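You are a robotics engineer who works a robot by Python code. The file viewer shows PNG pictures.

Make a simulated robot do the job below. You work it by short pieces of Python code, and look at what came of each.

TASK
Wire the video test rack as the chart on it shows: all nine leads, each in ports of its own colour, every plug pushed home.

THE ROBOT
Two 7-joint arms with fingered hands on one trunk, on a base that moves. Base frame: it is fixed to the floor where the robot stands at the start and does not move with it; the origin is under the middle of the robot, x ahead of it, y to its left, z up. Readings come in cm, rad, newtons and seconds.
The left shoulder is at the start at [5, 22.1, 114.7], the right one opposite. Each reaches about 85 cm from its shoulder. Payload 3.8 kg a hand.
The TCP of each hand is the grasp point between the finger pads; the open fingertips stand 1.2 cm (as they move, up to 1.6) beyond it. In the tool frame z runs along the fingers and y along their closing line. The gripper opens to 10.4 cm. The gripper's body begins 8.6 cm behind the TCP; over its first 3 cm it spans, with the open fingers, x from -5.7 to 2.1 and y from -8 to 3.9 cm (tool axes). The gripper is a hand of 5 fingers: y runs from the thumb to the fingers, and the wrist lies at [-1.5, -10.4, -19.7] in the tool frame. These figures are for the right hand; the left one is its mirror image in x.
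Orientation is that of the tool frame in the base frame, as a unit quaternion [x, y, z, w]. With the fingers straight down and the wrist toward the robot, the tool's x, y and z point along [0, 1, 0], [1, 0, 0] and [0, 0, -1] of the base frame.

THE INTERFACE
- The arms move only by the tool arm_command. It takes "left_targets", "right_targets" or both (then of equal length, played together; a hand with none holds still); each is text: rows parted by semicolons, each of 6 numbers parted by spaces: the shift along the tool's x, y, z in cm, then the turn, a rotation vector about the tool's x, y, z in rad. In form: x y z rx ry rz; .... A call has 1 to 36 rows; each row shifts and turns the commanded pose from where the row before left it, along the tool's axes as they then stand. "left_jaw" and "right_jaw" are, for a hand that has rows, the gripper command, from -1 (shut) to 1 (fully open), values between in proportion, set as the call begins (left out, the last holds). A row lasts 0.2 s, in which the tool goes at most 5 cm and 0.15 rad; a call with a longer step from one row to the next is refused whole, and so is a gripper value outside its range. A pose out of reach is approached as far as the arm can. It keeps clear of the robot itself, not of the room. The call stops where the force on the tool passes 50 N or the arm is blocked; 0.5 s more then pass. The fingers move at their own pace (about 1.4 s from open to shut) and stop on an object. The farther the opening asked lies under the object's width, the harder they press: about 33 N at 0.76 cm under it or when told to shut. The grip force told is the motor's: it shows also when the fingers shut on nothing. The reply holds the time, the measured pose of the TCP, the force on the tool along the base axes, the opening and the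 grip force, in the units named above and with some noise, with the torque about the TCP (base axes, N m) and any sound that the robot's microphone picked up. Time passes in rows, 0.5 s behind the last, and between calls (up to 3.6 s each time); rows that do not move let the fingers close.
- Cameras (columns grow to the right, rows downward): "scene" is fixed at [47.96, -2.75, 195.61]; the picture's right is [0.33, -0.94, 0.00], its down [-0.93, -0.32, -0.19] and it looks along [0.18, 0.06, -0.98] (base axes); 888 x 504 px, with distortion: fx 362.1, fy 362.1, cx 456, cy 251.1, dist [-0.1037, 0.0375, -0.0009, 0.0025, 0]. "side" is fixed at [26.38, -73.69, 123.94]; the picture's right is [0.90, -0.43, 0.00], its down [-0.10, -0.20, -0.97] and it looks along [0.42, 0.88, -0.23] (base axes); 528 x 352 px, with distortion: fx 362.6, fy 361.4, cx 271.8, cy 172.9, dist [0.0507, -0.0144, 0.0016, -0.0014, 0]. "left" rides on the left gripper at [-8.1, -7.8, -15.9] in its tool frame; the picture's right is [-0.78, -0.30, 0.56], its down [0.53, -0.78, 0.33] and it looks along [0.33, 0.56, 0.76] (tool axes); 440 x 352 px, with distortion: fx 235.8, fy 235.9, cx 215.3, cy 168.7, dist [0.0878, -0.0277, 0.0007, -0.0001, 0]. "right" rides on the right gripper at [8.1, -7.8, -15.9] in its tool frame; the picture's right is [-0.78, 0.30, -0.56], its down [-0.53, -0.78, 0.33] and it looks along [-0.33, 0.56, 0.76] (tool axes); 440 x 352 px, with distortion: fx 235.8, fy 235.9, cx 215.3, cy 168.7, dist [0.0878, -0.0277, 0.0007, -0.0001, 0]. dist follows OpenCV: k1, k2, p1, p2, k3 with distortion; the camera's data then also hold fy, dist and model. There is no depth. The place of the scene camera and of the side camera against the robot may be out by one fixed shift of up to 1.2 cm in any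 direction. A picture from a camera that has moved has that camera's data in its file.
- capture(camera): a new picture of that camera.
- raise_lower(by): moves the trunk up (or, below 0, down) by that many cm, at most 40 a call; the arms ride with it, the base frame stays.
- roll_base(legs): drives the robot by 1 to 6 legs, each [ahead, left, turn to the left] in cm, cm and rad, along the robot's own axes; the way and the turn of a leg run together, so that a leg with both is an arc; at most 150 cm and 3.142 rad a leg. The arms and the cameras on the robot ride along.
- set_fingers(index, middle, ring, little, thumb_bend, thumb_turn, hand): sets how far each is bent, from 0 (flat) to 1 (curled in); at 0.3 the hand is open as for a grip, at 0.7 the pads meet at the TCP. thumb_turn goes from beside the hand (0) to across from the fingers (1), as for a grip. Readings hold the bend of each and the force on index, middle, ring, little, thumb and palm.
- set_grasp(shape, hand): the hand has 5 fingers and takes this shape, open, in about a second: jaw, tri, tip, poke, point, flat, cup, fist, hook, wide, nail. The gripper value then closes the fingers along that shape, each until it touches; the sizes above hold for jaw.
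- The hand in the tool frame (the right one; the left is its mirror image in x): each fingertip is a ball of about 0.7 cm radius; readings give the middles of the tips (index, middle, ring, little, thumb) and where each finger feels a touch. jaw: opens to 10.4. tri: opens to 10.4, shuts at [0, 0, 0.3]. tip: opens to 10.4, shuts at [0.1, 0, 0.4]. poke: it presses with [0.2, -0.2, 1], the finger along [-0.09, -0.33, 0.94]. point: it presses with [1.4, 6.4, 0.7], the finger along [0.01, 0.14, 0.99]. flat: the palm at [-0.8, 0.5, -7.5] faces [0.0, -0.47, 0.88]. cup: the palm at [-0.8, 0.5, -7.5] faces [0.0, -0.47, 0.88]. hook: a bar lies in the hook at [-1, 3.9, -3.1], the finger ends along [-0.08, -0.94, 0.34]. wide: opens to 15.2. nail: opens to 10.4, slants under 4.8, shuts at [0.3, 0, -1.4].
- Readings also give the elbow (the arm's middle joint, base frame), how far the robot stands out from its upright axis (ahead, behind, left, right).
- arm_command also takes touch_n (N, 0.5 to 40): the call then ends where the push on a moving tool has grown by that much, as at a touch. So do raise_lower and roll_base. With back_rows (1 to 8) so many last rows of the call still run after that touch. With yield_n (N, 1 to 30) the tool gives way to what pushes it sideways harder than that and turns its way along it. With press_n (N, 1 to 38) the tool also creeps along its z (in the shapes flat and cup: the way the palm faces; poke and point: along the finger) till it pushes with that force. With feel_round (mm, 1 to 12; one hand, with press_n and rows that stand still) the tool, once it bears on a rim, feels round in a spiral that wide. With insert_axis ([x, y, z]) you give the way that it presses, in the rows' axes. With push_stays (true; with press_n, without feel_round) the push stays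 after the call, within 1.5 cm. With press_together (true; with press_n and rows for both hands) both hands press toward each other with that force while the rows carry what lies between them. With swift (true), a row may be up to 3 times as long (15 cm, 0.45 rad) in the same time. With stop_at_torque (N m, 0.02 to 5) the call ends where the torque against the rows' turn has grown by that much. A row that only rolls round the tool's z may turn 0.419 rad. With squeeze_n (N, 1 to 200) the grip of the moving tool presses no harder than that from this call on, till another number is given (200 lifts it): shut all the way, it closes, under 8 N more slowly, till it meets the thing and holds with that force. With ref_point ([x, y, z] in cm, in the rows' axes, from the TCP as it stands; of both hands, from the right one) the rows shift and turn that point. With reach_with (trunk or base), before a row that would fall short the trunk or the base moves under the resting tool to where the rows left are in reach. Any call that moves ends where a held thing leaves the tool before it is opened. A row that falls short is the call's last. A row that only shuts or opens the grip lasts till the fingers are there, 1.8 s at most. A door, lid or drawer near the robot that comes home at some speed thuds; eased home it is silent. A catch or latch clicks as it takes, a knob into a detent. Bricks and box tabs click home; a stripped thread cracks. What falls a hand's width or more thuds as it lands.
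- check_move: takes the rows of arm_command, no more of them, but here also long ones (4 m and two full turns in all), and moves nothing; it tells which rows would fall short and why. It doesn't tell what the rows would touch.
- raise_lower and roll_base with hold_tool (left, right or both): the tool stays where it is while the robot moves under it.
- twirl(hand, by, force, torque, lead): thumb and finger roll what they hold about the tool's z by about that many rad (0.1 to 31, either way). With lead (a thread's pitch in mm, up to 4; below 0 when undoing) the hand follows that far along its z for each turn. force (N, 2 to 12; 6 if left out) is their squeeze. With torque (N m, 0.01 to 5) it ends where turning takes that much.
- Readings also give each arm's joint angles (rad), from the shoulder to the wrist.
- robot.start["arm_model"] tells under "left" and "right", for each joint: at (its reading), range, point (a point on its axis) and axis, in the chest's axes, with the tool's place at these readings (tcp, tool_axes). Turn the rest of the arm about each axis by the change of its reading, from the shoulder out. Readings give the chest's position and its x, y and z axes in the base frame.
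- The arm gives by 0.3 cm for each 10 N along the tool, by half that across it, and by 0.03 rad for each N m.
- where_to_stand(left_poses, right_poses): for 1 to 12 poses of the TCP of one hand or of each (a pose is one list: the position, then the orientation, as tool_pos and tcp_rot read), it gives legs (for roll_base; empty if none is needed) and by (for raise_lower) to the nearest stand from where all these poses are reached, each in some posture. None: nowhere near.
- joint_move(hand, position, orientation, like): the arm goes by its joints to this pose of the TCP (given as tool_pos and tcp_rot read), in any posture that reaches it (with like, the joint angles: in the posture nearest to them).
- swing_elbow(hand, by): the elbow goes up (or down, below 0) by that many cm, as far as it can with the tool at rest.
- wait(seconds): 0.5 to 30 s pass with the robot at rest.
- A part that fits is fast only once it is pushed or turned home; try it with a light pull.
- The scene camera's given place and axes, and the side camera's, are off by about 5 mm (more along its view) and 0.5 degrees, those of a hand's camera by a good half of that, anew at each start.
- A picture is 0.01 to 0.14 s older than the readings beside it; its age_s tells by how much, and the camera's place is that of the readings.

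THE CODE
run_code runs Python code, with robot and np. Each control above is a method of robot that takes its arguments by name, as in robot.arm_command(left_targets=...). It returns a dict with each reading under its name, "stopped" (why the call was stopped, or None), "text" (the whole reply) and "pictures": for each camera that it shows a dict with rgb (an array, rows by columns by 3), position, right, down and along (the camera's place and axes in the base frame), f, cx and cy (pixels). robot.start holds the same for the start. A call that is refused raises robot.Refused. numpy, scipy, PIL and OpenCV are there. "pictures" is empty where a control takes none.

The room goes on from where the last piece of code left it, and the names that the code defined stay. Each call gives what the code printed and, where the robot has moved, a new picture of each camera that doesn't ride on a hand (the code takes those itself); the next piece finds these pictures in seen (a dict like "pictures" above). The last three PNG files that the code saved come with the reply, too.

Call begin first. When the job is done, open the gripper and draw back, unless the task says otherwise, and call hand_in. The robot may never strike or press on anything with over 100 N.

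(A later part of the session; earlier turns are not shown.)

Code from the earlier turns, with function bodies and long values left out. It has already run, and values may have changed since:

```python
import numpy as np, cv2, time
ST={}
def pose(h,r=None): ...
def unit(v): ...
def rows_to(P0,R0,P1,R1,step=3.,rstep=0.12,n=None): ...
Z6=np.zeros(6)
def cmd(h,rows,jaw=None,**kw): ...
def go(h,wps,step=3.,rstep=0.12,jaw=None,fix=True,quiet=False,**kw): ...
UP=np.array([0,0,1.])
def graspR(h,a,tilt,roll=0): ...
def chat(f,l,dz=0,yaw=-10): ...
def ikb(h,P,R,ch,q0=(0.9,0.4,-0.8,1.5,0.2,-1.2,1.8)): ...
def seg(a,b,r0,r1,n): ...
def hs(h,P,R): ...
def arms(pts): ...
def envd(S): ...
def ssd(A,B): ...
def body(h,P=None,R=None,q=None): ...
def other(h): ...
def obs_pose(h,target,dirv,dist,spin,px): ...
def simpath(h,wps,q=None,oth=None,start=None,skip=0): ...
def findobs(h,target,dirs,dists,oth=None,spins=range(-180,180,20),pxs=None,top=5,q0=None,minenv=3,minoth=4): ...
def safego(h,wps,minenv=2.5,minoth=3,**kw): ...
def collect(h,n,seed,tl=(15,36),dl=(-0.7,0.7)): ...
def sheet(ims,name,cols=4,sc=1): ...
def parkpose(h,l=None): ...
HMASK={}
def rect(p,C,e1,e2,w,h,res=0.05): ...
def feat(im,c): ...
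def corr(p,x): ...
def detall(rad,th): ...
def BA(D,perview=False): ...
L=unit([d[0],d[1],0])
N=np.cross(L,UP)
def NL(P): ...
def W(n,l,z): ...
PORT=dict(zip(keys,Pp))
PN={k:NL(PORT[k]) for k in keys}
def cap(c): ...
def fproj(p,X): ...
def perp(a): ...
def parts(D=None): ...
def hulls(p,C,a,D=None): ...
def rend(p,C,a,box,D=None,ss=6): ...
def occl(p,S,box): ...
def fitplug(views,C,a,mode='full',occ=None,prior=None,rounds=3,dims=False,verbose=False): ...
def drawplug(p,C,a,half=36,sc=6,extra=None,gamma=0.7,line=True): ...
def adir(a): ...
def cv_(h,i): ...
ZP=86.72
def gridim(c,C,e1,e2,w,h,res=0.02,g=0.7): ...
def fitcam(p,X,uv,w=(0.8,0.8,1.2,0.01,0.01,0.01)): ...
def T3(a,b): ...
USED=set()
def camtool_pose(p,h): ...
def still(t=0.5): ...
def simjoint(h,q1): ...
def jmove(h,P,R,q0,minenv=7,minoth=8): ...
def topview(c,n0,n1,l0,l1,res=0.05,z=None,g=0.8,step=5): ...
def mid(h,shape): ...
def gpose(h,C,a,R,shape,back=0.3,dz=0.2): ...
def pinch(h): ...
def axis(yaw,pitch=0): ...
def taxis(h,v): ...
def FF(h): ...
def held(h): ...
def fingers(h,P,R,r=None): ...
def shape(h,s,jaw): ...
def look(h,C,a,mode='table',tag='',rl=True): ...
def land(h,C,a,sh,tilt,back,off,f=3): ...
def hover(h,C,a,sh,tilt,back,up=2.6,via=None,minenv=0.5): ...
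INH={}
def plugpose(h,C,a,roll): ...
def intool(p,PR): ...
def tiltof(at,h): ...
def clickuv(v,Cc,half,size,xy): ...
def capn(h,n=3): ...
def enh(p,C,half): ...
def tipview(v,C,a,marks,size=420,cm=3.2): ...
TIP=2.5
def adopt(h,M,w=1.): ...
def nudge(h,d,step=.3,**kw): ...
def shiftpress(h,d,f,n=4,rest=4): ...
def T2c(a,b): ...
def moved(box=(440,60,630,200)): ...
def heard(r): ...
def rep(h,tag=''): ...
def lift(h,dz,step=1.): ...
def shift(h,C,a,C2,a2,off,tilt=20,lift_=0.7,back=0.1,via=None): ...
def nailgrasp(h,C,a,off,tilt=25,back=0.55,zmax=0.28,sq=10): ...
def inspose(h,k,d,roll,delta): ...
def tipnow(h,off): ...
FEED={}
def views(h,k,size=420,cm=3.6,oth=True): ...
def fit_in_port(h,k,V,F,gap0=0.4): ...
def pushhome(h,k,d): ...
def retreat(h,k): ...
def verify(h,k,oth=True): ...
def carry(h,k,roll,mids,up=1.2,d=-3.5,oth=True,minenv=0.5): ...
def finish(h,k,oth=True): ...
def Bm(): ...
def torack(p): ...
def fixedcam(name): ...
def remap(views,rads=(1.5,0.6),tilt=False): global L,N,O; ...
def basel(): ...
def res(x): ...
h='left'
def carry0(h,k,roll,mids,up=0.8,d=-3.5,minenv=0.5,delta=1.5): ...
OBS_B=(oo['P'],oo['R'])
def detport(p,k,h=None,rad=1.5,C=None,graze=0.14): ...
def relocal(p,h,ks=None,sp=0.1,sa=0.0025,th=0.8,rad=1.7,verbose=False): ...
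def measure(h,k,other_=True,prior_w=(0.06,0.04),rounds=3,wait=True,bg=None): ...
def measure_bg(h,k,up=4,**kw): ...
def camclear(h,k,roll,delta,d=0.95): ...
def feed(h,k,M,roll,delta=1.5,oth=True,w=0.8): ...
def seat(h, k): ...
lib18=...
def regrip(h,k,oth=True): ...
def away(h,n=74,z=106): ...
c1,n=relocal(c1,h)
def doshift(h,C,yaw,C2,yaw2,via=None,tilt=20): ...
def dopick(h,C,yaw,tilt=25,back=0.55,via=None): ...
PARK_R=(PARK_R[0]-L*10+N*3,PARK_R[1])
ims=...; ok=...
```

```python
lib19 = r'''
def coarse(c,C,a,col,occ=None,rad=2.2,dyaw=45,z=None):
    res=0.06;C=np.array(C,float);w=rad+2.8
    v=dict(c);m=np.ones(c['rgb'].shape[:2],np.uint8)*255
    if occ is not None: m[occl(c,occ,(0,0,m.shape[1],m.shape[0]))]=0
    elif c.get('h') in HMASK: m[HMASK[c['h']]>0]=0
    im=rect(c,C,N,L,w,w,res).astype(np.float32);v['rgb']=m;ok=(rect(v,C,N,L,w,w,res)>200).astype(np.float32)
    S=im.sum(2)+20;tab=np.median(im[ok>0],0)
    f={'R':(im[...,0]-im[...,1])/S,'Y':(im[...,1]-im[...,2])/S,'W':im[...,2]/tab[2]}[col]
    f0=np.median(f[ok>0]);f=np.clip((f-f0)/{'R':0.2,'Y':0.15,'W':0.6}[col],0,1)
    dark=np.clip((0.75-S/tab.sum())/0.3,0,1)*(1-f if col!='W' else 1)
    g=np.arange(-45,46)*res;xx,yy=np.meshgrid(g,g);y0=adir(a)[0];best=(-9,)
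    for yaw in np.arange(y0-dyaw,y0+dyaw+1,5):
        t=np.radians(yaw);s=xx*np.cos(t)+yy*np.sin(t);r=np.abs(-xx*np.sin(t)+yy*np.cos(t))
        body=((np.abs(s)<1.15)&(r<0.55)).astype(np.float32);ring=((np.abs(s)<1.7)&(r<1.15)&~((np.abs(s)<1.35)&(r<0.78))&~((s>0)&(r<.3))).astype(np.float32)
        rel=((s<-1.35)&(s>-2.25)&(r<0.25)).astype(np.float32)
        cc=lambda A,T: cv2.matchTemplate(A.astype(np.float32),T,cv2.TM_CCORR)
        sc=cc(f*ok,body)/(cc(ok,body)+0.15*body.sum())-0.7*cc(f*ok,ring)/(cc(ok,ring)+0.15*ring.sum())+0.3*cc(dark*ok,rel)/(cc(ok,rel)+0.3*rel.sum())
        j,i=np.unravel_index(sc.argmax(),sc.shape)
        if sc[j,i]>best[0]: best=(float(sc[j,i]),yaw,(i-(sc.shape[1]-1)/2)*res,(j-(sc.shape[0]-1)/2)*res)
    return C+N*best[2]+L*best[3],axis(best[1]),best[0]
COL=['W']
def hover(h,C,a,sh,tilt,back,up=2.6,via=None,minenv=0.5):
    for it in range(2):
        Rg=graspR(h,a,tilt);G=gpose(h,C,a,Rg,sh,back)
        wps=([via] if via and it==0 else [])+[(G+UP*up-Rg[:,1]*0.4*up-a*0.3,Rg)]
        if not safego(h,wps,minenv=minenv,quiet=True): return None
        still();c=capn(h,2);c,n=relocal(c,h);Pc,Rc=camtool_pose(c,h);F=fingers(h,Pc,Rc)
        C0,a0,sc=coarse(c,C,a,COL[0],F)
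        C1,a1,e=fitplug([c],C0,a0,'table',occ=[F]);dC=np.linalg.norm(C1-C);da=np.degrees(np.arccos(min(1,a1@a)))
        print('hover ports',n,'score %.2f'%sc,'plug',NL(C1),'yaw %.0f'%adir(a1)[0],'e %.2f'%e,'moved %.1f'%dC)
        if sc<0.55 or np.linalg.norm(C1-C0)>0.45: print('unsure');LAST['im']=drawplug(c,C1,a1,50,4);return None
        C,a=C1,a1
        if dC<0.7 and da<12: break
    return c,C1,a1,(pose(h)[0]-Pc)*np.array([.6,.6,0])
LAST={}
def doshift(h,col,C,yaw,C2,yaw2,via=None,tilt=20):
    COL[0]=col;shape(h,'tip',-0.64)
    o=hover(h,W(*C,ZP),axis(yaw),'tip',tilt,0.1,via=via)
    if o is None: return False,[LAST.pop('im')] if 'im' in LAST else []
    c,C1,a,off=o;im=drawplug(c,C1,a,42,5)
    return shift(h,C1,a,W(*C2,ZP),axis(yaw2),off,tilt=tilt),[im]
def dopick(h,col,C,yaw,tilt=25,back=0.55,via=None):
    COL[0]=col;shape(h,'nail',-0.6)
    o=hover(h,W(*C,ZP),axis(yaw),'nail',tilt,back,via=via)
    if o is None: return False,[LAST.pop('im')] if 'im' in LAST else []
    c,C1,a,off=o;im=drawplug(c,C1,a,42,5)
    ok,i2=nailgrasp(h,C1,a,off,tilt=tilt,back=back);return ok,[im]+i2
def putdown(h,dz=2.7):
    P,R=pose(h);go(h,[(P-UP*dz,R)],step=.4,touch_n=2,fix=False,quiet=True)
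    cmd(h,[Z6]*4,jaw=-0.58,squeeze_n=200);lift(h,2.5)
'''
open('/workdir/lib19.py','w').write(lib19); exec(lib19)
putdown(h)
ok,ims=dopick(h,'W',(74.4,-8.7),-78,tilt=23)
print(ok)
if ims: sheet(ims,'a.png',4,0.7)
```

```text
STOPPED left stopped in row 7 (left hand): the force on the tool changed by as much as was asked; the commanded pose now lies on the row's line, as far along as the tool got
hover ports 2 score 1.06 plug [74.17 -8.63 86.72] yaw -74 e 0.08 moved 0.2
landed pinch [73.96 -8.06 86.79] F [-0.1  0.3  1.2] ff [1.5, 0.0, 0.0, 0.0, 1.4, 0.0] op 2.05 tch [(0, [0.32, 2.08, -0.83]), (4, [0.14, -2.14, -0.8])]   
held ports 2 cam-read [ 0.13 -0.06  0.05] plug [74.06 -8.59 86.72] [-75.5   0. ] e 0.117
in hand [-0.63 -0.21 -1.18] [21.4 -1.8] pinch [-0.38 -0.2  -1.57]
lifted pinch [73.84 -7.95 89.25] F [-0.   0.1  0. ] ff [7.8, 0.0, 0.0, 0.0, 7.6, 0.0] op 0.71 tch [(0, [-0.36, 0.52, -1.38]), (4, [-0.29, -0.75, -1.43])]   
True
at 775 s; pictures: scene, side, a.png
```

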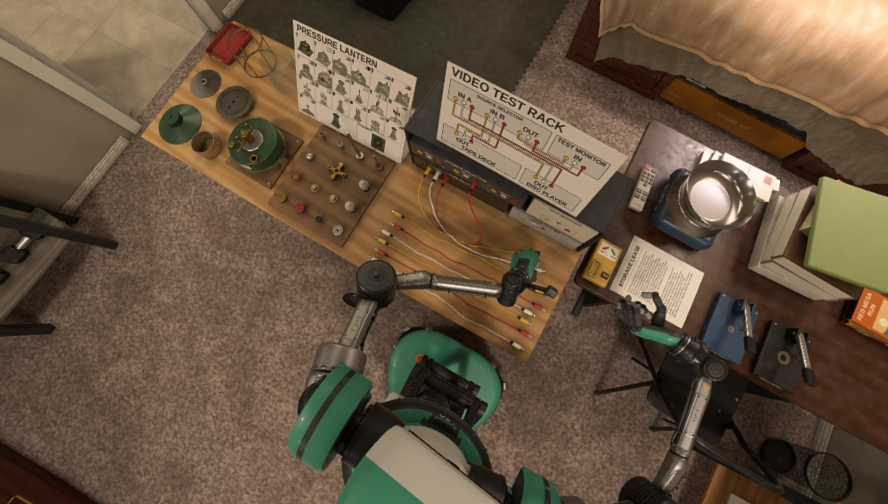

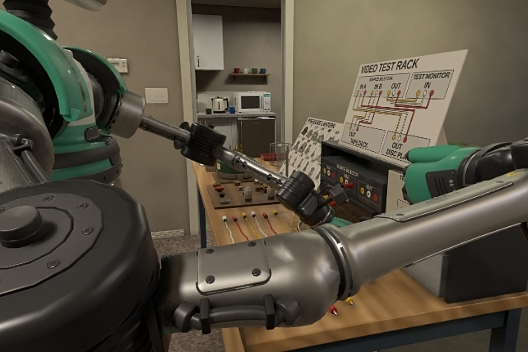

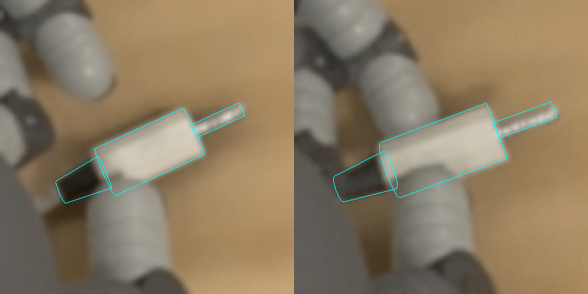

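```python
k='BW'
ok=carry0(h,k,38,[(72,-3,98,-60,10),(71,10,104,-30,25),(75,21,105,-8,35)],d=-5,up=5)
if ok and safego('right',[OBS_B],minenv=4,minoth=5,quiet=True):
    still();bg=capn('right',4)['rgb'];nudge(h,[0.5,0,-3.8],step=1)
    M=measure(h,k,bg=bg,prior_w=(0.1,0.1),rounds=4);sheet(M['ims'],'a.png',3,0.8);rep(h)
```

```text
carried pinch [ 77.71  23.27 104.37] F [-1.  -0.1  0.5] ff [7.5, 0.0, 0.0, 0.0, 7.4, 0.1] op 0.7 tch [(0, [-0.3, 0.46, -1.29]), (4, [-0.32, -0.64, -1.43])]   
ports 5 4 cam-read [-0.06  0.01  0.04] tip pred [-4.41 -0.02  1.19] [1.4 0.9] fit [-4.43 -0.05  1.26] [2.1 4.3] e 0.08 in hand [-0.57 -0.21 -1.09] [18.2 -3.4]
 pinch [ 78.4   23.14 100.46] F [ 0.4 -0.3 -0.3] ff [7.4, 0.0, 0.0, 0.1, 7.4, 0.0] op 0.7 tch [(0, [-0.31, 0.51, -1.28]), (4, [-0.28, -0.75, -1.37])]
at 788 s; pictures: scene, side, a.png
```

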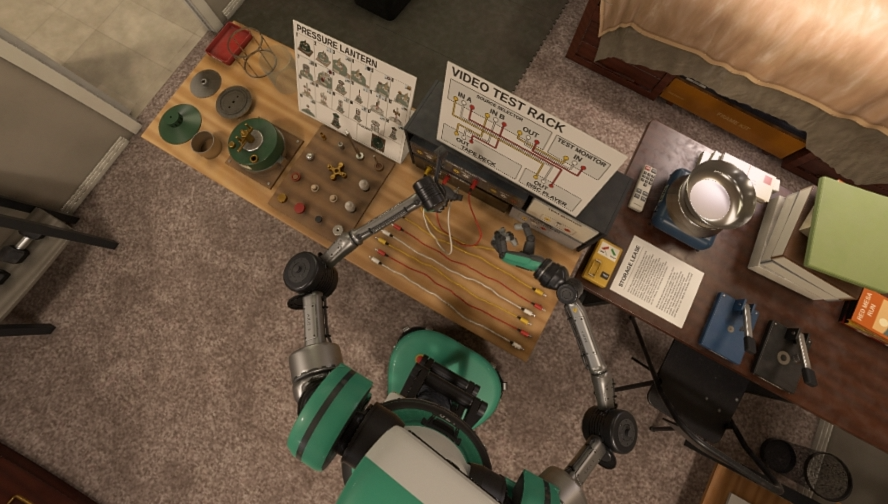

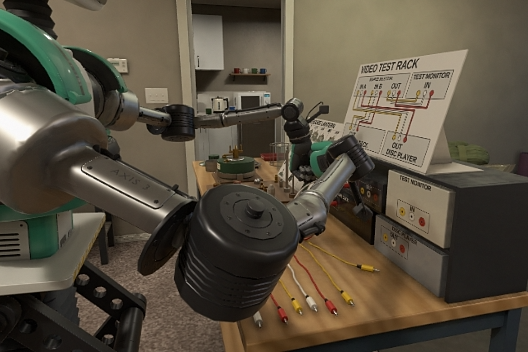

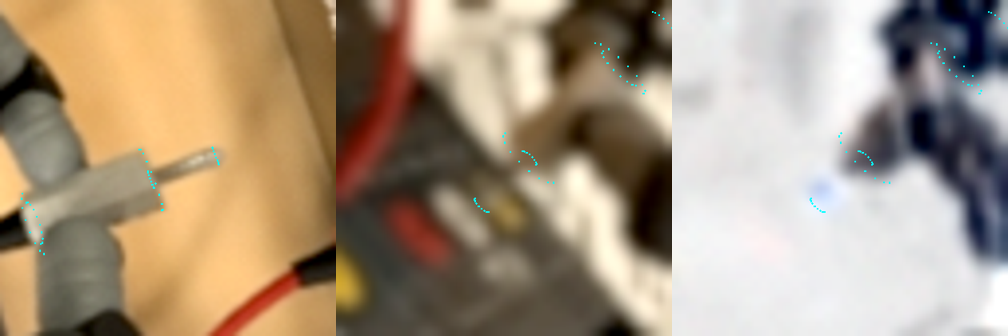

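```python
s=open('/workdir/lib16.py').read();s=s[s.index('def measure('):s.index('def measure_bg')]
s=s.replace("bg=None):","bg=None,off=None):").replace("c,n=relocal(c,h);P,R","c,n=relocal(c,h)\n    if n<2 and off is not None: c=dict(c);c['position']=c['position']+off*0.7\n    P,R")
f=open('/workdir/lib17.py').read();f=f[f.index('def feed('):f.index('def seat(')].replace("M=measure(h,k,other_=oth,bg=bg)","M=measure(h,k,other_=oth,bg=bg,off=off)")
open('/workdir/lib20.py','w').write(s+f);exec(s+f)
ok,ims=feed(h,k,M,38,w=0.6,oth=False);print(ok)
if ok: ims+=finish(h,k,oth=False)
else: ims+=views(h,k)
sheet(ims,'a.png',4,0.7)
```

```text
delta 1.5 (np.float64(1.52), array([ 86.34,  27.82, 118.31]))
ports 3 0 cam-read [-0.06 -0.03 -0.2 ] tip pred [-1.91  0.02 -0.05] [0.9 1.5] fit [-1.93  0.11  0.45] [2.4 8.8] e 0.09 in hand [-0.65 -0.31 -1.27] [12.7 -6.1]
Traceback (most recent call last):
  File "code91", line 6, in <module>
    ok,ims=feed(h,k,M,38,w=0.6,oth=False);print(ok)
           ~~~~^^^^^^^^^^^^^^^^^^^^^^^^^^
IndexError: list index out of range
at 791 s; pictures: scene, side
```

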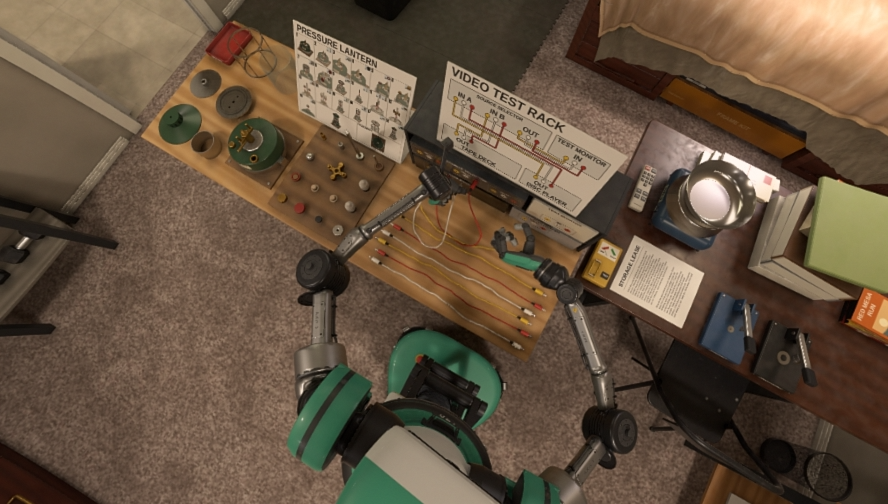

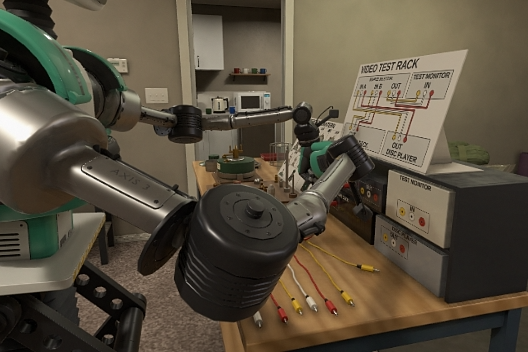

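```python
lib20 = r'''
def measure(h,k,other_=True,prior_w=(0.06,0.04),rounds=3,wait=True,bg=None,off=None):
    if wait: still()
    c=capn(h);c,n=relocal(c,h)
    if n<2 and off is not None: c=dict(c);c['position']=c['position']+off*0.7
    P,R=camtool_pose(c,h);F=fingers(h,P,R);V=[c];n2=0
    if other_:
        c2=capn(other(h),4);c2,n2=relocal(c2,other(h));V.append(c2)
        if bg is not None: c2['bg']=bg
    C=P+R@INH[h][0];a=R@INH[h][1];ry=unit(C-c['position'])
    def prior(cc,aa):
        r=np.r_[(cc-C)/prior_w[0]*0.3,(aa-a)/prior_w[1]*0.3]
        if not other_: r=np.r_[r,(cc-C)@ry/0.004,(aa-a)@ry/0.002]
        return r
    C1,a1,e=fitplug(V,C,a,occ=[F]*len(V),prior=prior,rounds=rounds)
    pk=PN[k] if k else 0
    t0=NL(C+a*TIP)-pk;t1=NL(C1+a1*TIP)-pk
    print('ports',n,n2,'cam-read',NL(P)-NL(pose(h)[0]),'tip pred',t0,adir(a).round(1),'fit',t1,adir(a1).round(1),'e %.2f'%e,'in hand',R.T@(C1-P),tiltof(R.T@a1,h).round(1))
    ims=[tipview(v,C1,a1,[PORT[k]] if k else []) for v in V]
    if bg is not None and other_:
        v=dict(V[1]);v['rgb']=np.clip(128+V[1]['rgb'].astype(float)-bg,0,255).astype(np.uint8);ims.append(tipview(v,C1,a1,[]))
    return dict(P=P,R=R,C=C1,a=a1,C0=C,a0=a,V=V,ims=ims,t=t1,t0=t0)
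def feed2(h,k,M):
    C,a=adopt(h,M,0.5);t=NL(C+a*TIP)-PN[k];off=M['P']-pose(h)[0]
    R=pose(h)[1];d1=N*(-0.5-t[0])-L*t[1]-UP*t[2]
    rows=rows_to(np.zeros(3),R,d1,R,0.3)+[Z6]+rows_to(np.zeros(3),R,N*1.45,R,0.1)
    r=cmd(h,rows,touch_n=3.5);tp=tipnow(h,off)-PN[k];rep(h,'fed %s'%tp)
    FEED.update(off=off,tp=tp,a=a)
    if tp[0]<0.17: return False
    return seat(h,k)
def feed(h,k,M,roll,delta=1.5,oth=True,w=0.8):
    adopt(h,M,w);off=M['P']-pose(h)[0];bg=M['V'][1].get('bg') if len(M['V'])>1 else None
    while camclear(h,k,roll,delta)[0]<0.35 and delta<6: delta+=0.5
    print('delta',delta,camclear(h,k,roll,delta)[0])
    P1,R1=inspose(h,k,-1.9,roll,delta);P=pose(h)[0];P1=P1-off
    Pm=P1+N*((P-P1)@N)
    r=go(h,[(Pm,R1),(P1,R1)],step=0.6,rstep=.05,touch_n=4,quiet=True,fix=False)
    if r['stopped']: rep(h,'blocked');return False,[]
    M=measure(h,k,other_=oth,bg=bg,off=off);ims=M['ims'];LAST['M']=M
    if np.linalg.norm(M['t']-M['t0'])>0.3: print('fit and prediction differ');return False,ims
    return feed2(h,k,M),ims
'''
open('/workdir/lib20.py','w').write(lib20);exec(lib20)
M2=measure(h,k,other_=True,bg=bg,wait=False);M=measure(h,k,other_=False,wait=False)
sheet(M2['ims']+M['ims'],'a.png',4,0.7)
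```

```text
ports 3 4 cam-read [-0.06 -0.03 -0.2 ] tip pred [-1.91  0.02 -0.05] [0.9 1.5] fit [-1.95  0.07  0.3 ] [2.4 9. ] e 0.08 in hand [-0.59 -0.23 -1.14] [12.6 -6.2]
ports 3 0 cam-read [-0.06 -0.03 -0.2 ] tip pred [-1.9   0.02 -0.05] [0.9 1.5] fit [-1.89 -0.01 -0.04] [0.6 1.6] e 0.10 in hand [-0.61 -0.22 -1.11] [19.6 -3.1]
at 791 s; pictures: a.png
```

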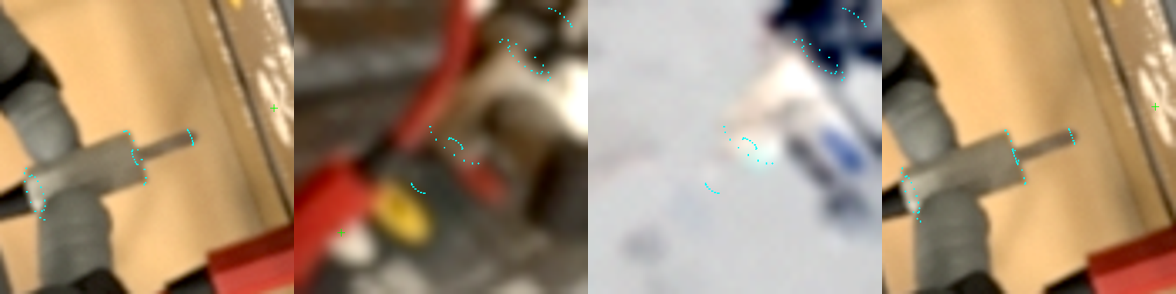

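```python
nudge(h,[-2.0,0,2.6],step=.8)
M=measure_bg(h,k,up=3.5);sheet(M['ims'],'a.png',3,0.9)
```

```text
ports 5 4 cam-read [ 0.05 -0.12 -0.01] tip pred [-3.85  0.02  2.49] [1.  1.5] fit [-3.87  0.05  2.74] [1.8 4.8] e 0.07 in hand [-0.61 -0.28 -1.2 ] [16.4 -4.2]
at 796 s; pictures: scene, side, a.png
```

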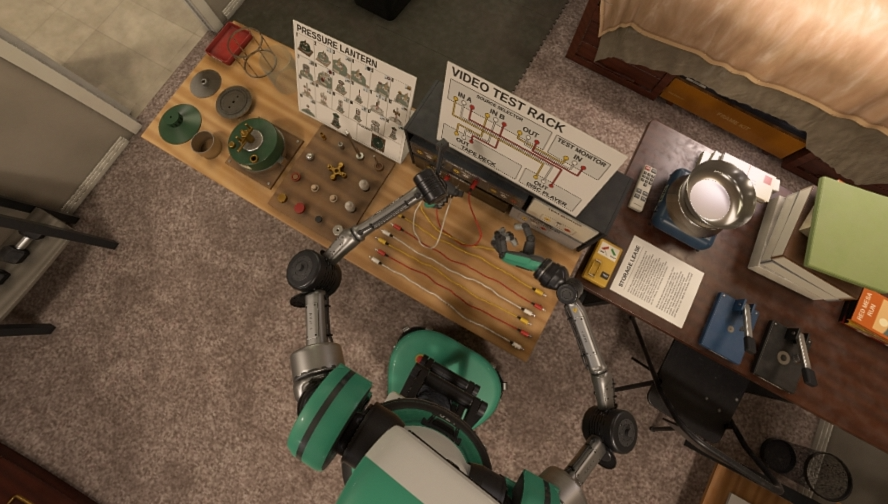

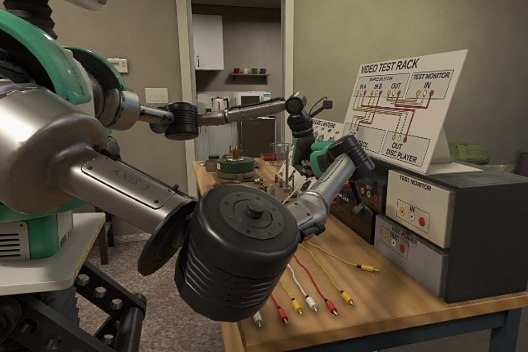

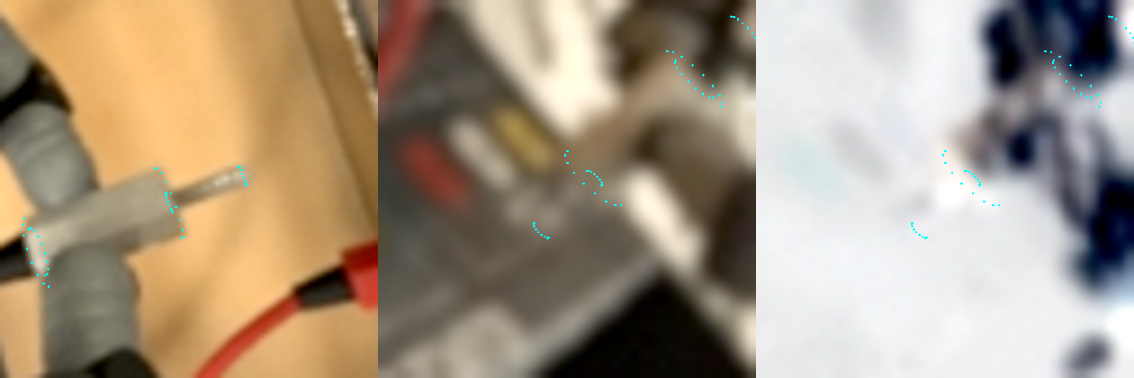

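```python
s=open('/workdir/lib16.py').read();s=s[:s.index('def measure(')]
s=s.replace("A=rend(p,c,aa,box,d)[0][m]\n","""c_,a_=c,aa
                if 'flat' in p:
                    o=p['position'];Cf,af=p['flat'];sl=lambda X,X0: o+unit(X-o)*np.linalg.norm(X0-o)
                    c_=sl(c,Cf);a_=unit(sl(c+aa*2,Cf+af*2)-c_)
                A=rend(p,c_,a_,box,d)[0][m]
""")
m=open('/workdir/lib20.py').read();m=m[:m.index('def feed2(')].replace("    def prior(cc,aa):","    c['flat']=(C,a)\n    def prior(cc,aa):")
open('/workdir/lib21.py','w').write(s+m);exec(s+m)
M=measure(h,k,bg=M['V'][1]['bg'],prior_w=(0.06,0.05),rounds=4,wait=False);ims=M['ims'][2:]
ok,i2=feed(h,k,M,38,w=0.6,oth=False);print(ok);ims+=i2
if ok: ims+=finish(h,k,oth=False)
else: ims+=views(h,k)
sheet(ims,'a.png',4,0.7)
```

```text
ports 5 4 cam-read [ 0.05 -0.12 -0.01] tip pred [-3.85  0.02  2.49] [1.  1.5] fit [-3.84  0.01  2.54] [0.7 0.6] e 0.08 in hand [-0.63 -0.27 -1.19] [20.3 -2.4]
delta 1.5 1.71
ports 3 0 cam-read [-0.01 -0.07 -0.12] tip pred [-1.96 -0.01  0.04] [0.7 1.1] fit [-1.95 -0.02  0.04] [0.6 1.1] e 0.09 in hand [-0.63 -0.25 -1.15] [20.1 -2.7]
fed [ 0.35 -0.08 -0.21] pinch [83.11 23.17 99.1 ] F [-2.6 -0.1  1.1] ff [7.7, 0.0, 0.1, 0.0, 8.0, 0.0] op 0.7 tch [(0, [-0.29, 0.47, -1.36]), (4, [-0.3, -0.73, -1.41])]  STOP stopped in row 17 (left hand): the force on the tool changed by as much as  
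seat [ 0.85 -0.04 -0.19] pinch [83.55 23.22 99.1 ] F [-5.3  0.2  0.2] ff [8.2, 0.0, 0.1, 0.0, 7.9, 0.1] op 0.66 tch [(0, [-0.34, 0.43, -1.34]), (4, [-0.16, -0.68, -1.42])]   
True
BW gap 0.62 [3.1 9.8] e 0.08
ports 0 to sleeve [ 0.14 -0.34 -0.45]
shut pinch [82.03 22.97 98.88] F [-0.8  0.1  0.1] ff [12.1, 0.1, 0.0, 0.0, 6.3, 0.1] op 0.0 tch [(0, [-1.07, 0.09, -1.4]), (4, [-0.54, -0.58, -1.92])]   
press14 pinch [82.11 22.6  98.61] F [-8.9  0.3  0.1] ff [18.4, 0.1, 0.1, 0.0, 0.0, 0.1] op 0.0 tch [(0, [-0.53, -0.22, -1.23])]   
press19 pinch [83.   22.47 98.5 ] F [-8.7 -2.3 -0.6] ff [0.0, 3.9, 0.1, 0.0, 15.8, 0.0] op 0.0 tch [(1, [0.52, 0.0, -3.31]), (4, [-0.17, -0.31, -1.42])]   
press23 pinch [84.   22.3  98.21] F [-12.3  -3.6  -0.6] ff [6.3, 8.4, 0.0, 0.1, 9.3, 0.0] op 0.0 tch [(0, [-0.5, 0.08, -1.58]), (1, [1.07, -0.04, -3.08]), (4, [-0.08, -0.48, -1.78])]   
no snap
at 818 s; pictures: scene, side, a.png
```

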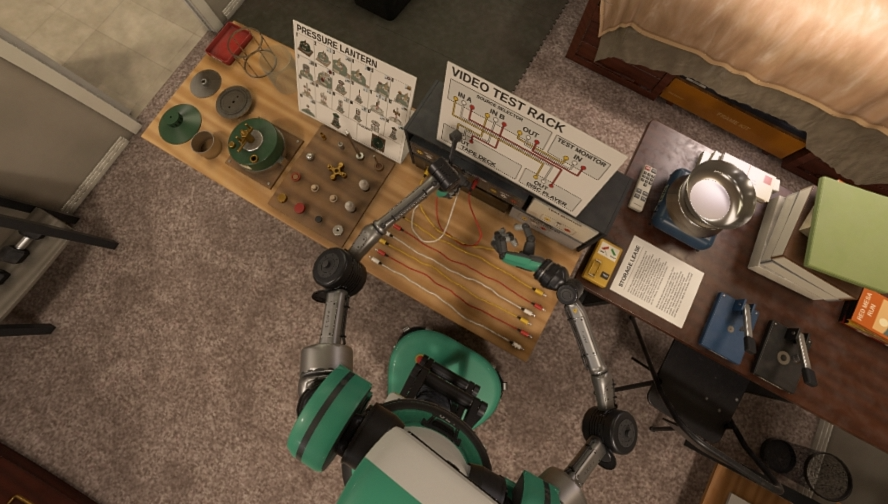

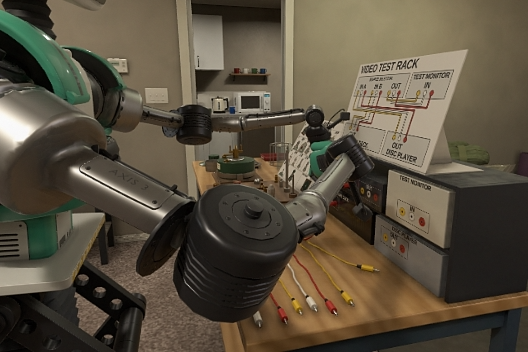

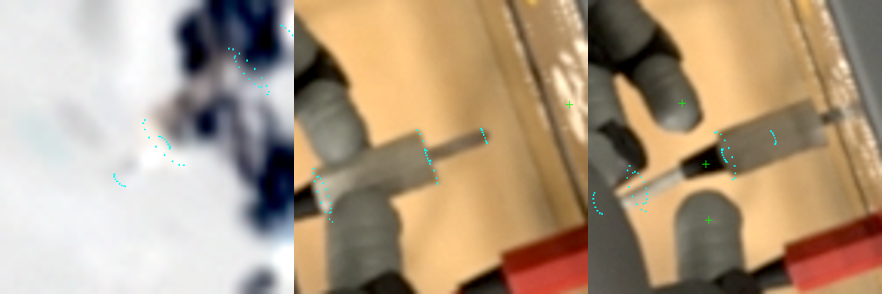

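```python
nudge(h,[-0.35,0,0],rest=1);rep(h)
cmd(h,[Z6]*4,jaw=-0.62,squeeze_n=200);rep(h,'open')
ims=views(h,k)
P,R=pose(h);pc=NL(P+FEED['off']+R@pinch(h));print(pc-PN[k])
sheet(ims,'a.png')
```

```text
pinch [83.87 22.32 98.3 ] F [-4.3 -3.2 -1.4] ff [10.3, 6.9, 0.0, 0.0, 11.3, 0.0] op 0.0 tch [(0, [-0.51, -0.02, -1.59]), (1, [1.11, -0.12, -3.18]), (4, [-0.13, -0.52, -1.79])]   
open pinch [83.8  23.   98.37] F [-1.2  1.3  0.5] ff [0.0, 3.4, 0.0, 0.0, 0.0, 0.0] op 2.1 tch [(1, [1.02, -0.03, -2.44])]   
[-1.84 -0.12 -0.88]
at 821 s; pictures: scene, side, a.png
```

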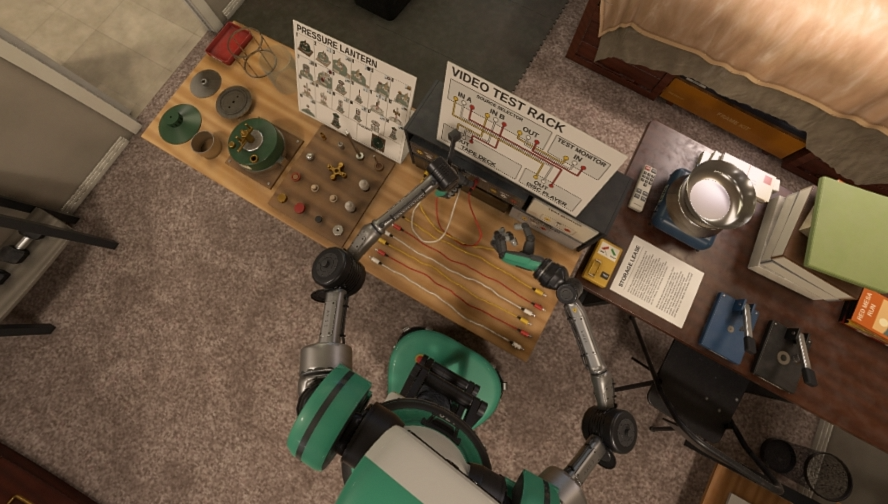

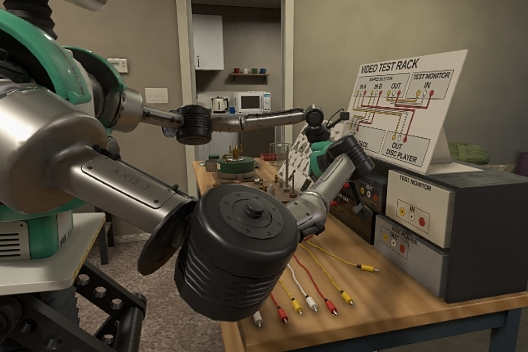

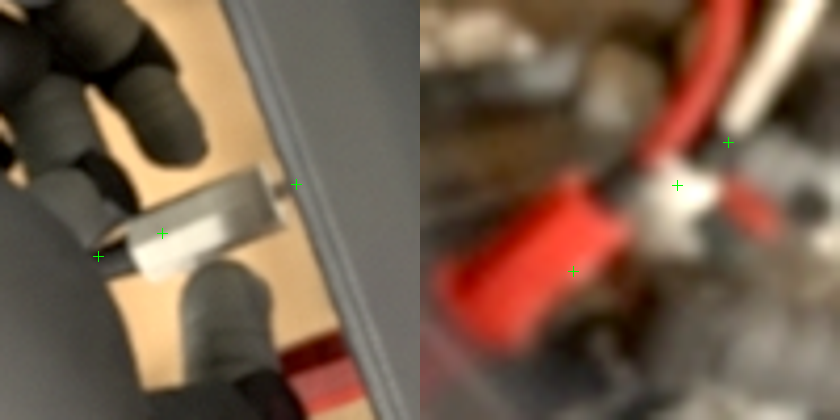

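```python
lib22 = r'''
def fit_in_port(h,k,V,F,gap0=0.4):
    a0=axis(0,1.5);C=PORT[k]-a0*(1.21+gap0);V[0]['flat']=(C,a0);ry=unit(C-V[0]['position'])
    def prior(cc,aa):
        d=NL(cc+aa*1.7)-PN[k];return np.r_[d[1:]/0.04,(aa-a0)/0.03,(cc-C-N*((cc-C)@N))@ry/0.004,(aa-a0)@ry/0.003]
    C1,a1,e=fitplug(V,C,a0,occ=[F]*len(V),prior=prior,rounds=3)
    gap=PN[k][0]-NL(C1)[0]-1.21;print(k,'gap %.2f'%gap,adir(a1).round(1),'side',(NL(C1)-PN[k])[1:],'e %.2f'%e);return C1,a1,gap
def tosleeve(h,k,oth=False):
    still();c=capn(h);c,n=relocal(c,h)
    if n<2: c=dict(c);c['position']=c['position']+FEED['off']*0.7
    V=[c]
    if oth: V.append(relocal(capn(other(h)),other(h))[0])
    P,R=camtool_pose(c,h)
    C1,a1,gap=fit_in_port(h,k,V,fingers(h,P,R),0.5)
    u=unit(-R[:,2]-N*(-R[:,2]@N))
    ft=np.array(ST[h+'_fingertips'])[[0,4]]@R.T+P;tgt=C1-a1*1.85-u*0.03
    d=NL(tgt)-NL(ft.mean(0));print('ports',n,'to sleeve',d,'along u %.2f'%((tgt-ft.mean(0))@u))
    return d,gap,[tipview(v,C1-a1*2.5,a1,list(ft)+[tgt],cm=3.6) for v in V]
def regrip(h,k,oth=True):
    USED.add(k)
    nudge(h,[-0.08,0,0]);cmd(h,[Z6]*3,jaw=-0.66,squeeze_n=200)
    P,R=pose(h);pc=NL(P+FEED['off']+R@pinch(h))
    r=nudge(h,[PN[k][0]-0.5-2.42-0.75-pc[0],0,0],step=0.3,touch_n=4)
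    return tosleeve(h,k,oth)
def pushhome(h,k,d):
    nudge(h,d,step=0.2,rest=1)
    cmd(h,[Z6]*5,jaw=-1,squeeze_n=10);rep(h,'shut')
    if not held(h): return False
    t=ST.get(h+'_touch');ft=np.array(ST[h+'_fingertips'])
    dz=((t[0][2]-ft[0,2])+(t[4][2]-ft[4,2]))/2;print('touch beyond the tips %.2f'%dz)
    if not -0.1<dz<0.62: print('BAD HOLD');return False
    n0=NL(pose(h)[0])[0];snap=False
    for f in (14,19,21):
        r=cmd(h,[Z6]*6,press_n=f,insert_axis=taxis(h,N));rep(h,'press%d'%f)
        if 'snap' in str(heard(r)): snap=True
        if NL(pose(h)[0])[0]-n0>1.2 or (snap and f>15) or not held(h): break
    return snap
'''
open('/workdir/lib22.py','w').write(lib22);exec(lib22)
nudge(h,[0,0.15,0.85],step=.2);rep(h)
nudge(h,[-1.85,0,0],step=.3,touch_n=4);cmd(h,[Z6]*2,jaw=-0.68)
d,gap,ims=tosleeve(h,k)
if 0.1<gap<0.8 and np.abs(d).max()<0.5:
    sn=pushhome(h,k,d);print('SNAP' if sn else 'no snap')
    if sn: retreat(h,k);gap,i2=verify(h,k,False);ims+=i2
sheet(ims,'a.png',4,0.7)
```

```text
pinch [84.13 23.24 99.52] F [0.7 0.  0. ] ff [0.0, 0.0, 0.0, 0.0, 0.1, 0.0] op 2.04 tch []   
BW gap 0.53 [2.  1.1] side [ 0.04 -0.05] e 0.09
ports 0 to sleeve [ 0.03 -0.15 -0.22] along u -0.26
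shut pinch [82.11 23.09 99.26] F [-0.2  0.2  0.1] ff [3.1, 0.0, 0.0, 0.0, 4.1, 0.0] op 0.49 tch [(0, [-0.42, 0.55, -1.27]), (4, [-0.34, -0.16, -1.26])]   
touch beyond the tips 0.22
press14 pinch [82.43 23.1  99.15] F [-8.6  0.1  0. ] ff [11.2, 0.0, 0.1, 0.1, 7.0, 0.1] op 0.35 tch [(0, [-0.59, 0.52, -1.12]), (4, [-0.26, -0.23, -1.28])]   
press19 pinch [82.58 23.17 99.24] F [-12.7   0.1   0.2] ff [20.4, 0.1, 0.1, 0.0, 7.3, 0.0] op 0.35 tch [(0, [-0.68, 0.46, -0.92]), (4, [-0.41, -0.25, -1.22])]   HEARD snap
SNAP
left at [ 83.28   9.95 100.66] err [ 0.52 -0.09  0.07] ang 0.000 F [0.4, -0.1, -0.4] q [ 1.21  0.76 -0.96  1.32  1.06 -1.56  2.26]
BW gap 0.16 [0.2 1.4] side [ 0.21 -0.09] e 0.12
at 837 s; pictures: scene, side, a.png
```

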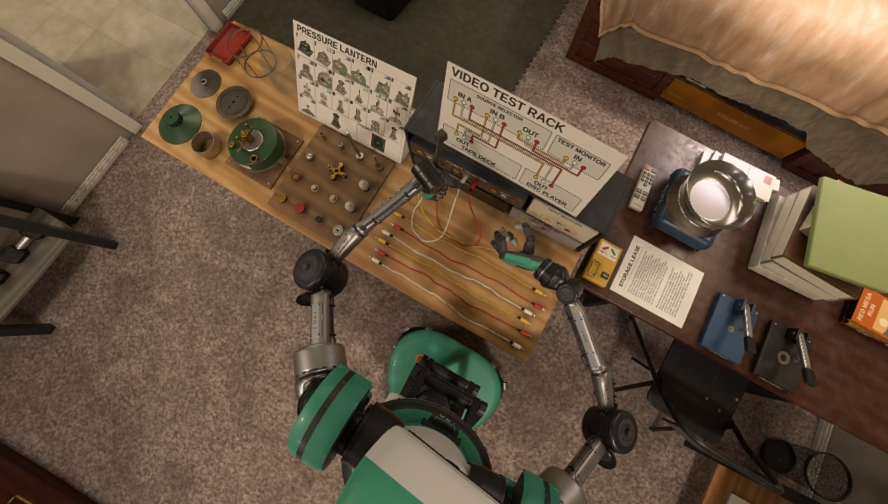

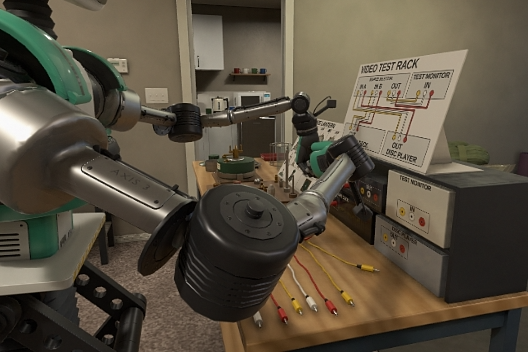

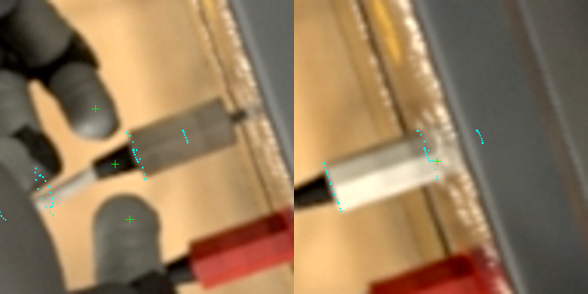

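```python
import os,glob
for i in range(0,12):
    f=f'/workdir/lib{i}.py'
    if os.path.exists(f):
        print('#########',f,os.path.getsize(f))
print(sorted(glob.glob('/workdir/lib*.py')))
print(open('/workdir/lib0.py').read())
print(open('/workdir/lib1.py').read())
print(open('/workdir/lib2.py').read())
```

```text
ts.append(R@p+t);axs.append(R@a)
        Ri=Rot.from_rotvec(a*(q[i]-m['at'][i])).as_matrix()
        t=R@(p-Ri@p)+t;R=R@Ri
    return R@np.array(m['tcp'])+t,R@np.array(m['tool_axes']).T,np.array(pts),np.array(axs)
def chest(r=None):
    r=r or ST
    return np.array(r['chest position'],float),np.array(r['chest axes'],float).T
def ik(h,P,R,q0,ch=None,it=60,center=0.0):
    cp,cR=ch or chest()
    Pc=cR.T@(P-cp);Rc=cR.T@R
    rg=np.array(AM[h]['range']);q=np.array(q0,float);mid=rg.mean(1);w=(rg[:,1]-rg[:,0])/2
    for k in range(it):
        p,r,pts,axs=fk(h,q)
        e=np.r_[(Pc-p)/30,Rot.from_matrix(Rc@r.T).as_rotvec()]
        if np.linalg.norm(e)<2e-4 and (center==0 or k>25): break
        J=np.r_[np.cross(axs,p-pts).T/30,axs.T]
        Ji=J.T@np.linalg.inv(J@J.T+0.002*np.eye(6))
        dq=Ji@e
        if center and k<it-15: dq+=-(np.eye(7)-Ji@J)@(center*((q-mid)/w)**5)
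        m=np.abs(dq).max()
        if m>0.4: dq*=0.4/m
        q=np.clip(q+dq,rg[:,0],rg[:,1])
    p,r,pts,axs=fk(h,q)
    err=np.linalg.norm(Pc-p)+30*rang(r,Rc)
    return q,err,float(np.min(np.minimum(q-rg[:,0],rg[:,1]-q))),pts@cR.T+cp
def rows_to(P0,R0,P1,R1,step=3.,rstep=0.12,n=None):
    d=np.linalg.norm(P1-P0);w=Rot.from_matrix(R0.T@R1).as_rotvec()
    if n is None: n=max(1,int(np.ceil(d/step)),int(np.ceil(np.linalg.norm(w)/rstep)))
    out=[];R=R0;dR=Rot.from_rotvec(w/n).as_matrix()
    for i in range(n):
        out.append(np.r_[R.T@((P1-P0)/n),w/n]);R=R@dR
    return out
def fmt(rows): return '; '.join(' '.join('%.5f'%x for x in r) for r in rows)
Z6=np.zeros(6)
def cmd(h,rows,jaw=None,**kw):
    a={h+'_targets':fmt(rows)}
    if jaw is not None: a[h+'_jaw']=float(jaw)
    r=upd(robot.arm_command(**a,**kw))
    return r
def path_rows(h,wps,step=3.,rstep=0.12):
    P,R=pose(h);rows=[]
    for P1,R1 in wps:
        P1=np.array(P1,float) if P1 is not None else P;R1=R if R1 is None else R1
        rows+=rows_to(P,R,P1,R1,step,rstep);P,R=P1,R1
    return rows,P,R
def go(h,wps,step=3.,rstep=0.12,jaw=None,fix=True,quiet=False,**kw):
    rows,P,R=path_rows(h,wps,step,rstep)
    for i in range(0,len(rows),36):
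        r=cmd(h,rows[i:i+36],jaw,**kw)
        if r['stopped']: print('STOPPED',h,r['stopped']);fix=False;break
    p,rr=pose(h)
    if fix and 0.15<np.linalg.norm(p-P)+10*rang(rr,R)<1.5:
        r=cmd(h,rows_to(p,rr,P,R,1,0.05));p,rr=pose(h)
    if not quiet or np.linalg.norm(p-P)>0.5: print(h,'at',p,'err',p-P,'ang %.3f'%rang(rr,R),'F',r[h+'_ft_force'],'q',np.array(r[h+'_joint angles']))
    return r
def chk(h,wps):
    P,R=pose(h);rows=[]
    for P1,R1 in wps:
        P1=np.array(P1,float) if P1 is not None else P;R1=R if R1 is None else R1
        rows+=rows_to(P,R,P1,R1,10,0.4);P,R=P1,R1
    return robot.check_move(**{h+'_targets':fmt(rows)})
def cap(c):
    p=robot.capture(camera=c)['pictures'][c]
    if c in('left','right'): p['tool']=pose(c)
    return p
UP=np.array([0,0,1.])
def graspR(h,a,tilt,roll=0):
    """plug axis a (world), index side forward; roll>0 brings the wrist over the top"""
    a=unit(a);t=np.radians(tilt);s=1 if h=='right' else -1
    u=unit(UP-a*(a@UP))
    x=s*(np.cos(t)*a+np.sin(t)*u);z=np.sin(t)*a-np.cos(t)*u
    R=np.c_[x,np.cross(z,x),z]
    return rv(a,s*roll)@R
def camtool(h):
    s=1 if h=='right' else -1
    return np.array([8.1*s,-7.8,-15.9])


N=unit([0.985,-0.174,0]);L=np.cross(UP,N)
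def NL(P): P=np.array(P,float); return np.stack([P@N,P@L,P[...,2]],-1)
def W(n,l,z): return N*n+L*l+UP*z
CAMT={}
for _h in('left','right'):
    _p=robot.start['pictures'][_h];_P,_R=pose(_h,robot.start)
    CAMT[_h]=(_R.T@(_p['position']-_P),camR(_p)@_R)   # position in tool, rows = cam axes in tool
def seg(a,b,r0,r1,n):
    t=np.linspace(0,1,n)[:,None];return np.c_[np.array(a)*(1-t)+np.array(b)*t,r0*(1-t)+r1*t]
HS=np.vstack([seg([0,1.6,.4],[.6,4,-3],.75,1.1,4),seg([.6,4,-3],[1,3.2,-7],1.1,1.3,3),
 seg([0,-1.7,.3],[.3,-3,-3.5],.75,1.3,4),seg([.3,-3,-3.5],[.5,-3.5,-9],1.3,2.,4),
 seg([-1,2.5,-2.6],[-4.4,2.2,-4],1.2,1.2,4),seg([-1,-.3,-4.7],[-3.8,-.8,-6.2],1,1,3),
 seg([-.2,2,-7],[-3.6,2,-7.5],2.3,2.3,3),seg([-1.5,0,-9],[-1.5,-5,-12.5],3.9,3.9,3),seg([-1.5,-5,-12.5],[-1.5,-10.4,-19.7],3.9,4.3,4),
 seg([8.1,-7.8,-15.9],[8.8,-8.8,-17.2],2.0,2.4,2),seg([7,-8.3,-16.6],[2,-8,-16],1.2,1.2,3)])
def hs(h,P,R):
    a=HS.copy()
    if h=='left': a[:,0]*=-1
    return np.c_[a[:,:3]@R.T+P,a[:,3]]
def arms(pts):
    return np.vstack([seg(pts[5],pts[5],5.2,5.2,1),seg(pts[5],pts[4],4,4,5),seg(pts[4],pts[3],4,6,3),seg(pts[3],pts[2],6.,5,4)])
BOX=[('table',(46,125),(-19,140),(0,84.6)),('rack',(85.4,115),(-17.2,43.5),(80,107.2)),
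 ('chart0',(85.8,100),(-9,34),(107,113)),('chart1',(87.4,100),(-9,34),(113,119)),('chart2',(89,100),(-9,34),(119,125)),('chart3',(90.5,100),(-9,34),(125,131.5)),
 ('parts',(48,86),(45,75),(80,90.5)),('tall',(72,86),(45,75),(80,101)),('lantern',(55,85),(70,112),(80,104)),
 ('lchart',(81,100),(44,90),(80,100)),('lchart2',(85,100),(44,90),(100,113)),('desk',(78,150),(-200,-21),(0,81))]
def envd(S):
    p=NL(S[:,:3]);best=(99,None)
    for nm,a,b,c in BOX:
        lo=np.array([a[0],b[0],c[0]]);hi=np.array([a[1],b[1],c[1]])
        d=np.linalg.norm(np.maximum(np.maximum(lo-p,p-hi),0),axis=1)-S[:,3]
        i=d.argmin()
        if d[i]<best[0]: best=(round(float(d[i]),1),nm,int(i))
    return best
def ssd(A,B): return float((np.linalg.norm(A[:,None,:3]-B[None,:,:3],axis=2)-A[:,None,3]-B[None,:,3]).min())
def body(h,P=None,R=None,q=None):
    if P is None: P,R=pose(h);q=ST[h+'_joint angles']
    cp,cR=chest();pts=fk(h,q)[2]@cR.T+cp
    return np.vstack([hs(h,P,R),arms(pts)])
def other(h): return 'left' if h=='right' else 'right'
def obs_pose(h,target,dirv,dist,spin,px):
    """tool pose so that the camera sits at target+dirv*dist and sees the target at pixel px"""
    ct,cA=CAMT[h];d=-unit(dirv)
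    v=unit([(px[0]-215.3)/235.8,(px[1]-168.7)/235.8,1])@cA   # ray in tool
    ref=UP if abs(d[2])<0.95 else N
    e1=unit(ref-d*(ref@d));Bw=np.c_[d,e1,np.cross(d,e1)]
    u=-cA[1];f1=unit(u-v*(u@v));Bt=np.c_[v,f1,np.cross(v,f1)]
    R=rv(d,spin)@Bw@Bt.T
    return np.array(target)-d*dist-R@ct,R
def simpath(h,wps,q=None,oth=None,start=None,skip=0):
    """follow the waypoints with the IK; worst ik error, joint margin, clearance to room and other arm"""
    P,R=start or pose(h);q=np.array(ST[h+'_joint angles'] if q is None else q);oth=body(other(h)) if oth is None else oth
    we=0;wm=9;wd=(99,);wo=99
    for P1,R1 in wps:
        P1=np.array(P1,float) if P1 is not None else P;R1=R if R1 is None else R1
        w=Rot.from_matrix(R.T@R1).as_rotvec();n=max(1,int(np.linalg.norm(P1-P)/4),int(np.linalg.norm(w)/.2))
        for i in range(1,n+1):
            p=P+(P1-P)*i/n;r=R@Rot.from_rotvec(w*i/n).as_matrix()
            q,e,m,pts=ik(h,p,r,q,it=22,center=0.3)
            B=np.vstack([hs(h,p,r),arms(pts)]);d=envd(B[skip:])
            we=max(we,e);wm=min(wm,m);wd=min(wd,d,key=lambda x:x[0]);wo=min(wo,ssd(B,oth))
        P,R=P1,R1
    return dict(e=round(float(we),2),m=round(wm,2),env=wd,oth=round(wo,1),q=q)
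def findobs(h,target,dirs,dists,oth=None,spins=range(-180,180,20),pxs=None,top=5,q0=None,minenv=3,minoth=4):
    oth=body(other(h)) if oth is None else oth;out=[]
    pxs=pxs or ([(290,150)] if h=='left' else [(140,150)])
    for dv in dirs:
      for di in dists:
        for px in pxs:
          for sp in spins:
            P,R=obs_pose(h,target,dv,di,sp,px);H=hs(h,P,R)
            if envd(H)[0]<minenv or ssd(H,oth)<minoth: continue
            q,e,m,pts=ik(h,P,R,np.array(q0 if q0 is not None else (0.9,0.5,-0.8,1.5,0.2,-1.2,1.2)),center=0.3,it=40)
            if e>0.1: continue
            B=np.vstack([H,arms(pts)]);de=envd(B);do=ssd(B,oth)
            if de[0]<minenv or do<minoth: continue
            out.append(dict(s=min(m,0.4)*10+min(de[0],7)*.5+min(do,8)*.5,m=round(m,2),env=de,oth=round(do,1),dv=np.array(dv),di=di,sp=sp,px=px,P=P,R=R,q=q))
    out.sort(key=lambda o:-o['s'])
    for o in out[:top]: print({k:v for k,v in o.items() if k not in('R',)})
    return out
at 837 s; pictures: none, as the robot has not moved
```

```python
import ast,re
DEFS={}
files=sorted(glob.glob('/workdir/lib*.py'),key=lambda s:int(re.findall(r'lib(\d+)',s)[0]))
for f in files:
    src=open(f).read()
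    for node in ast.parse(src).body:
        if isinstance(node,ast.FunctionDef): DEFS[node.name]=(f,ast.get_source_segment(src,node))
print({k:v[0][12:-3] for k,v in DEFS.items()})
def src(*ns):
    for n in ns: print(DEFS[n][1])
src('safego','dopick','doshift','away','carry0')
```

```text
{'camR': '0', 'camK': '0', 'ray': '0', 'proj': '0', 'tri': '0', 'onplane': '0', 'onz': '0', 'show': '0', 'unz': '0', 'upd': '1', 'pose': '1', 'unit': '1', 'rv': '1', 'quat': '1', 'rang': '1', 'fk': '1', 'chest': '1', 'ik': '1', 'rows_to': '1', 'fmt': '1', 'cmd': '1', 'path_rows': '1', 'go': '1', 'chk': '1', 'cap': '1', 'graspR': '1', 'camtool': '1', 'NL': '2', 'W': '2', 'seg': '2', 'hs': '2', 'arms': '2', 'envd': '2', 'ssd': '2', 'body': '2', 'other': '2', 'obs_pose': '2', 'simpath': '2', 'findobs': '2', 'rect': '3', 'feat': '3', 'detport': '15', 'corr': '3', 'fproj': '4', 'perp': '4', 'parts': '4', 'hulls': '4', 'rend': '4', 'occl': '4', 'fitplug': '21', 'drawplug': '4', 'adir': '4', 'relocal': '15', 'camtool_pose': '5', 'fingers': '6', 'still': '5', 'mid': '6', 'gpose': '6', 'pinch': '6', 'axis': '6', 'taxis': '6', 'FF': '6', 'held': '6', 'rep': '11', 'shape': '6', 'look': '6', 'hover': '19', 'land': '6', 'shift': '11', 'nailgrasp': '11', 'plugpose': '9', 'intool': '9', 'tiltof': '9', 'capn': '10', 'enh': '10', 'tipview': '10', 'measure': '21', 'adopt': '10', 'nudge': '10', 'heard': '11', 'lift': '11', 'inspose': '11', 'tipnow': '12', 'feed': '20', 'views': '12', 'fit_in_port': '22', 'regrip': '22', 'pushhome': '22', 'retreat': '12', 'verify': '12', 'seat': '17', 'carry': '13', 'finish': '13', 'Bm': '14', 'torack': '14', 'fixedcam': '14', 'remap': '14', 'basel': '14', 'measure_bg': '16', 'camclear': '17', 'away': '18', 'coarse': '19', 'doshift': '19', 'dopick': '19', 'putdown': '19',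 'feed2': '20', 'tosleeve': '22'}
Traceback (most recent call last):
  File "code98", line 11, in <module>
    src('safego','dopick','doshift','away','carry0')
    ~~~^^^^^^^^^^^^^^^^^^^^^^^^^^^^^^^^^^^^^^^^^^^^^
  File "code98", line 10, in src
    for n in ns: print(DEFS[n][1])
                       ~~~~^^^
KeyError: 'safego'
at 837 s; pictures: none, as the robot has not moved
```

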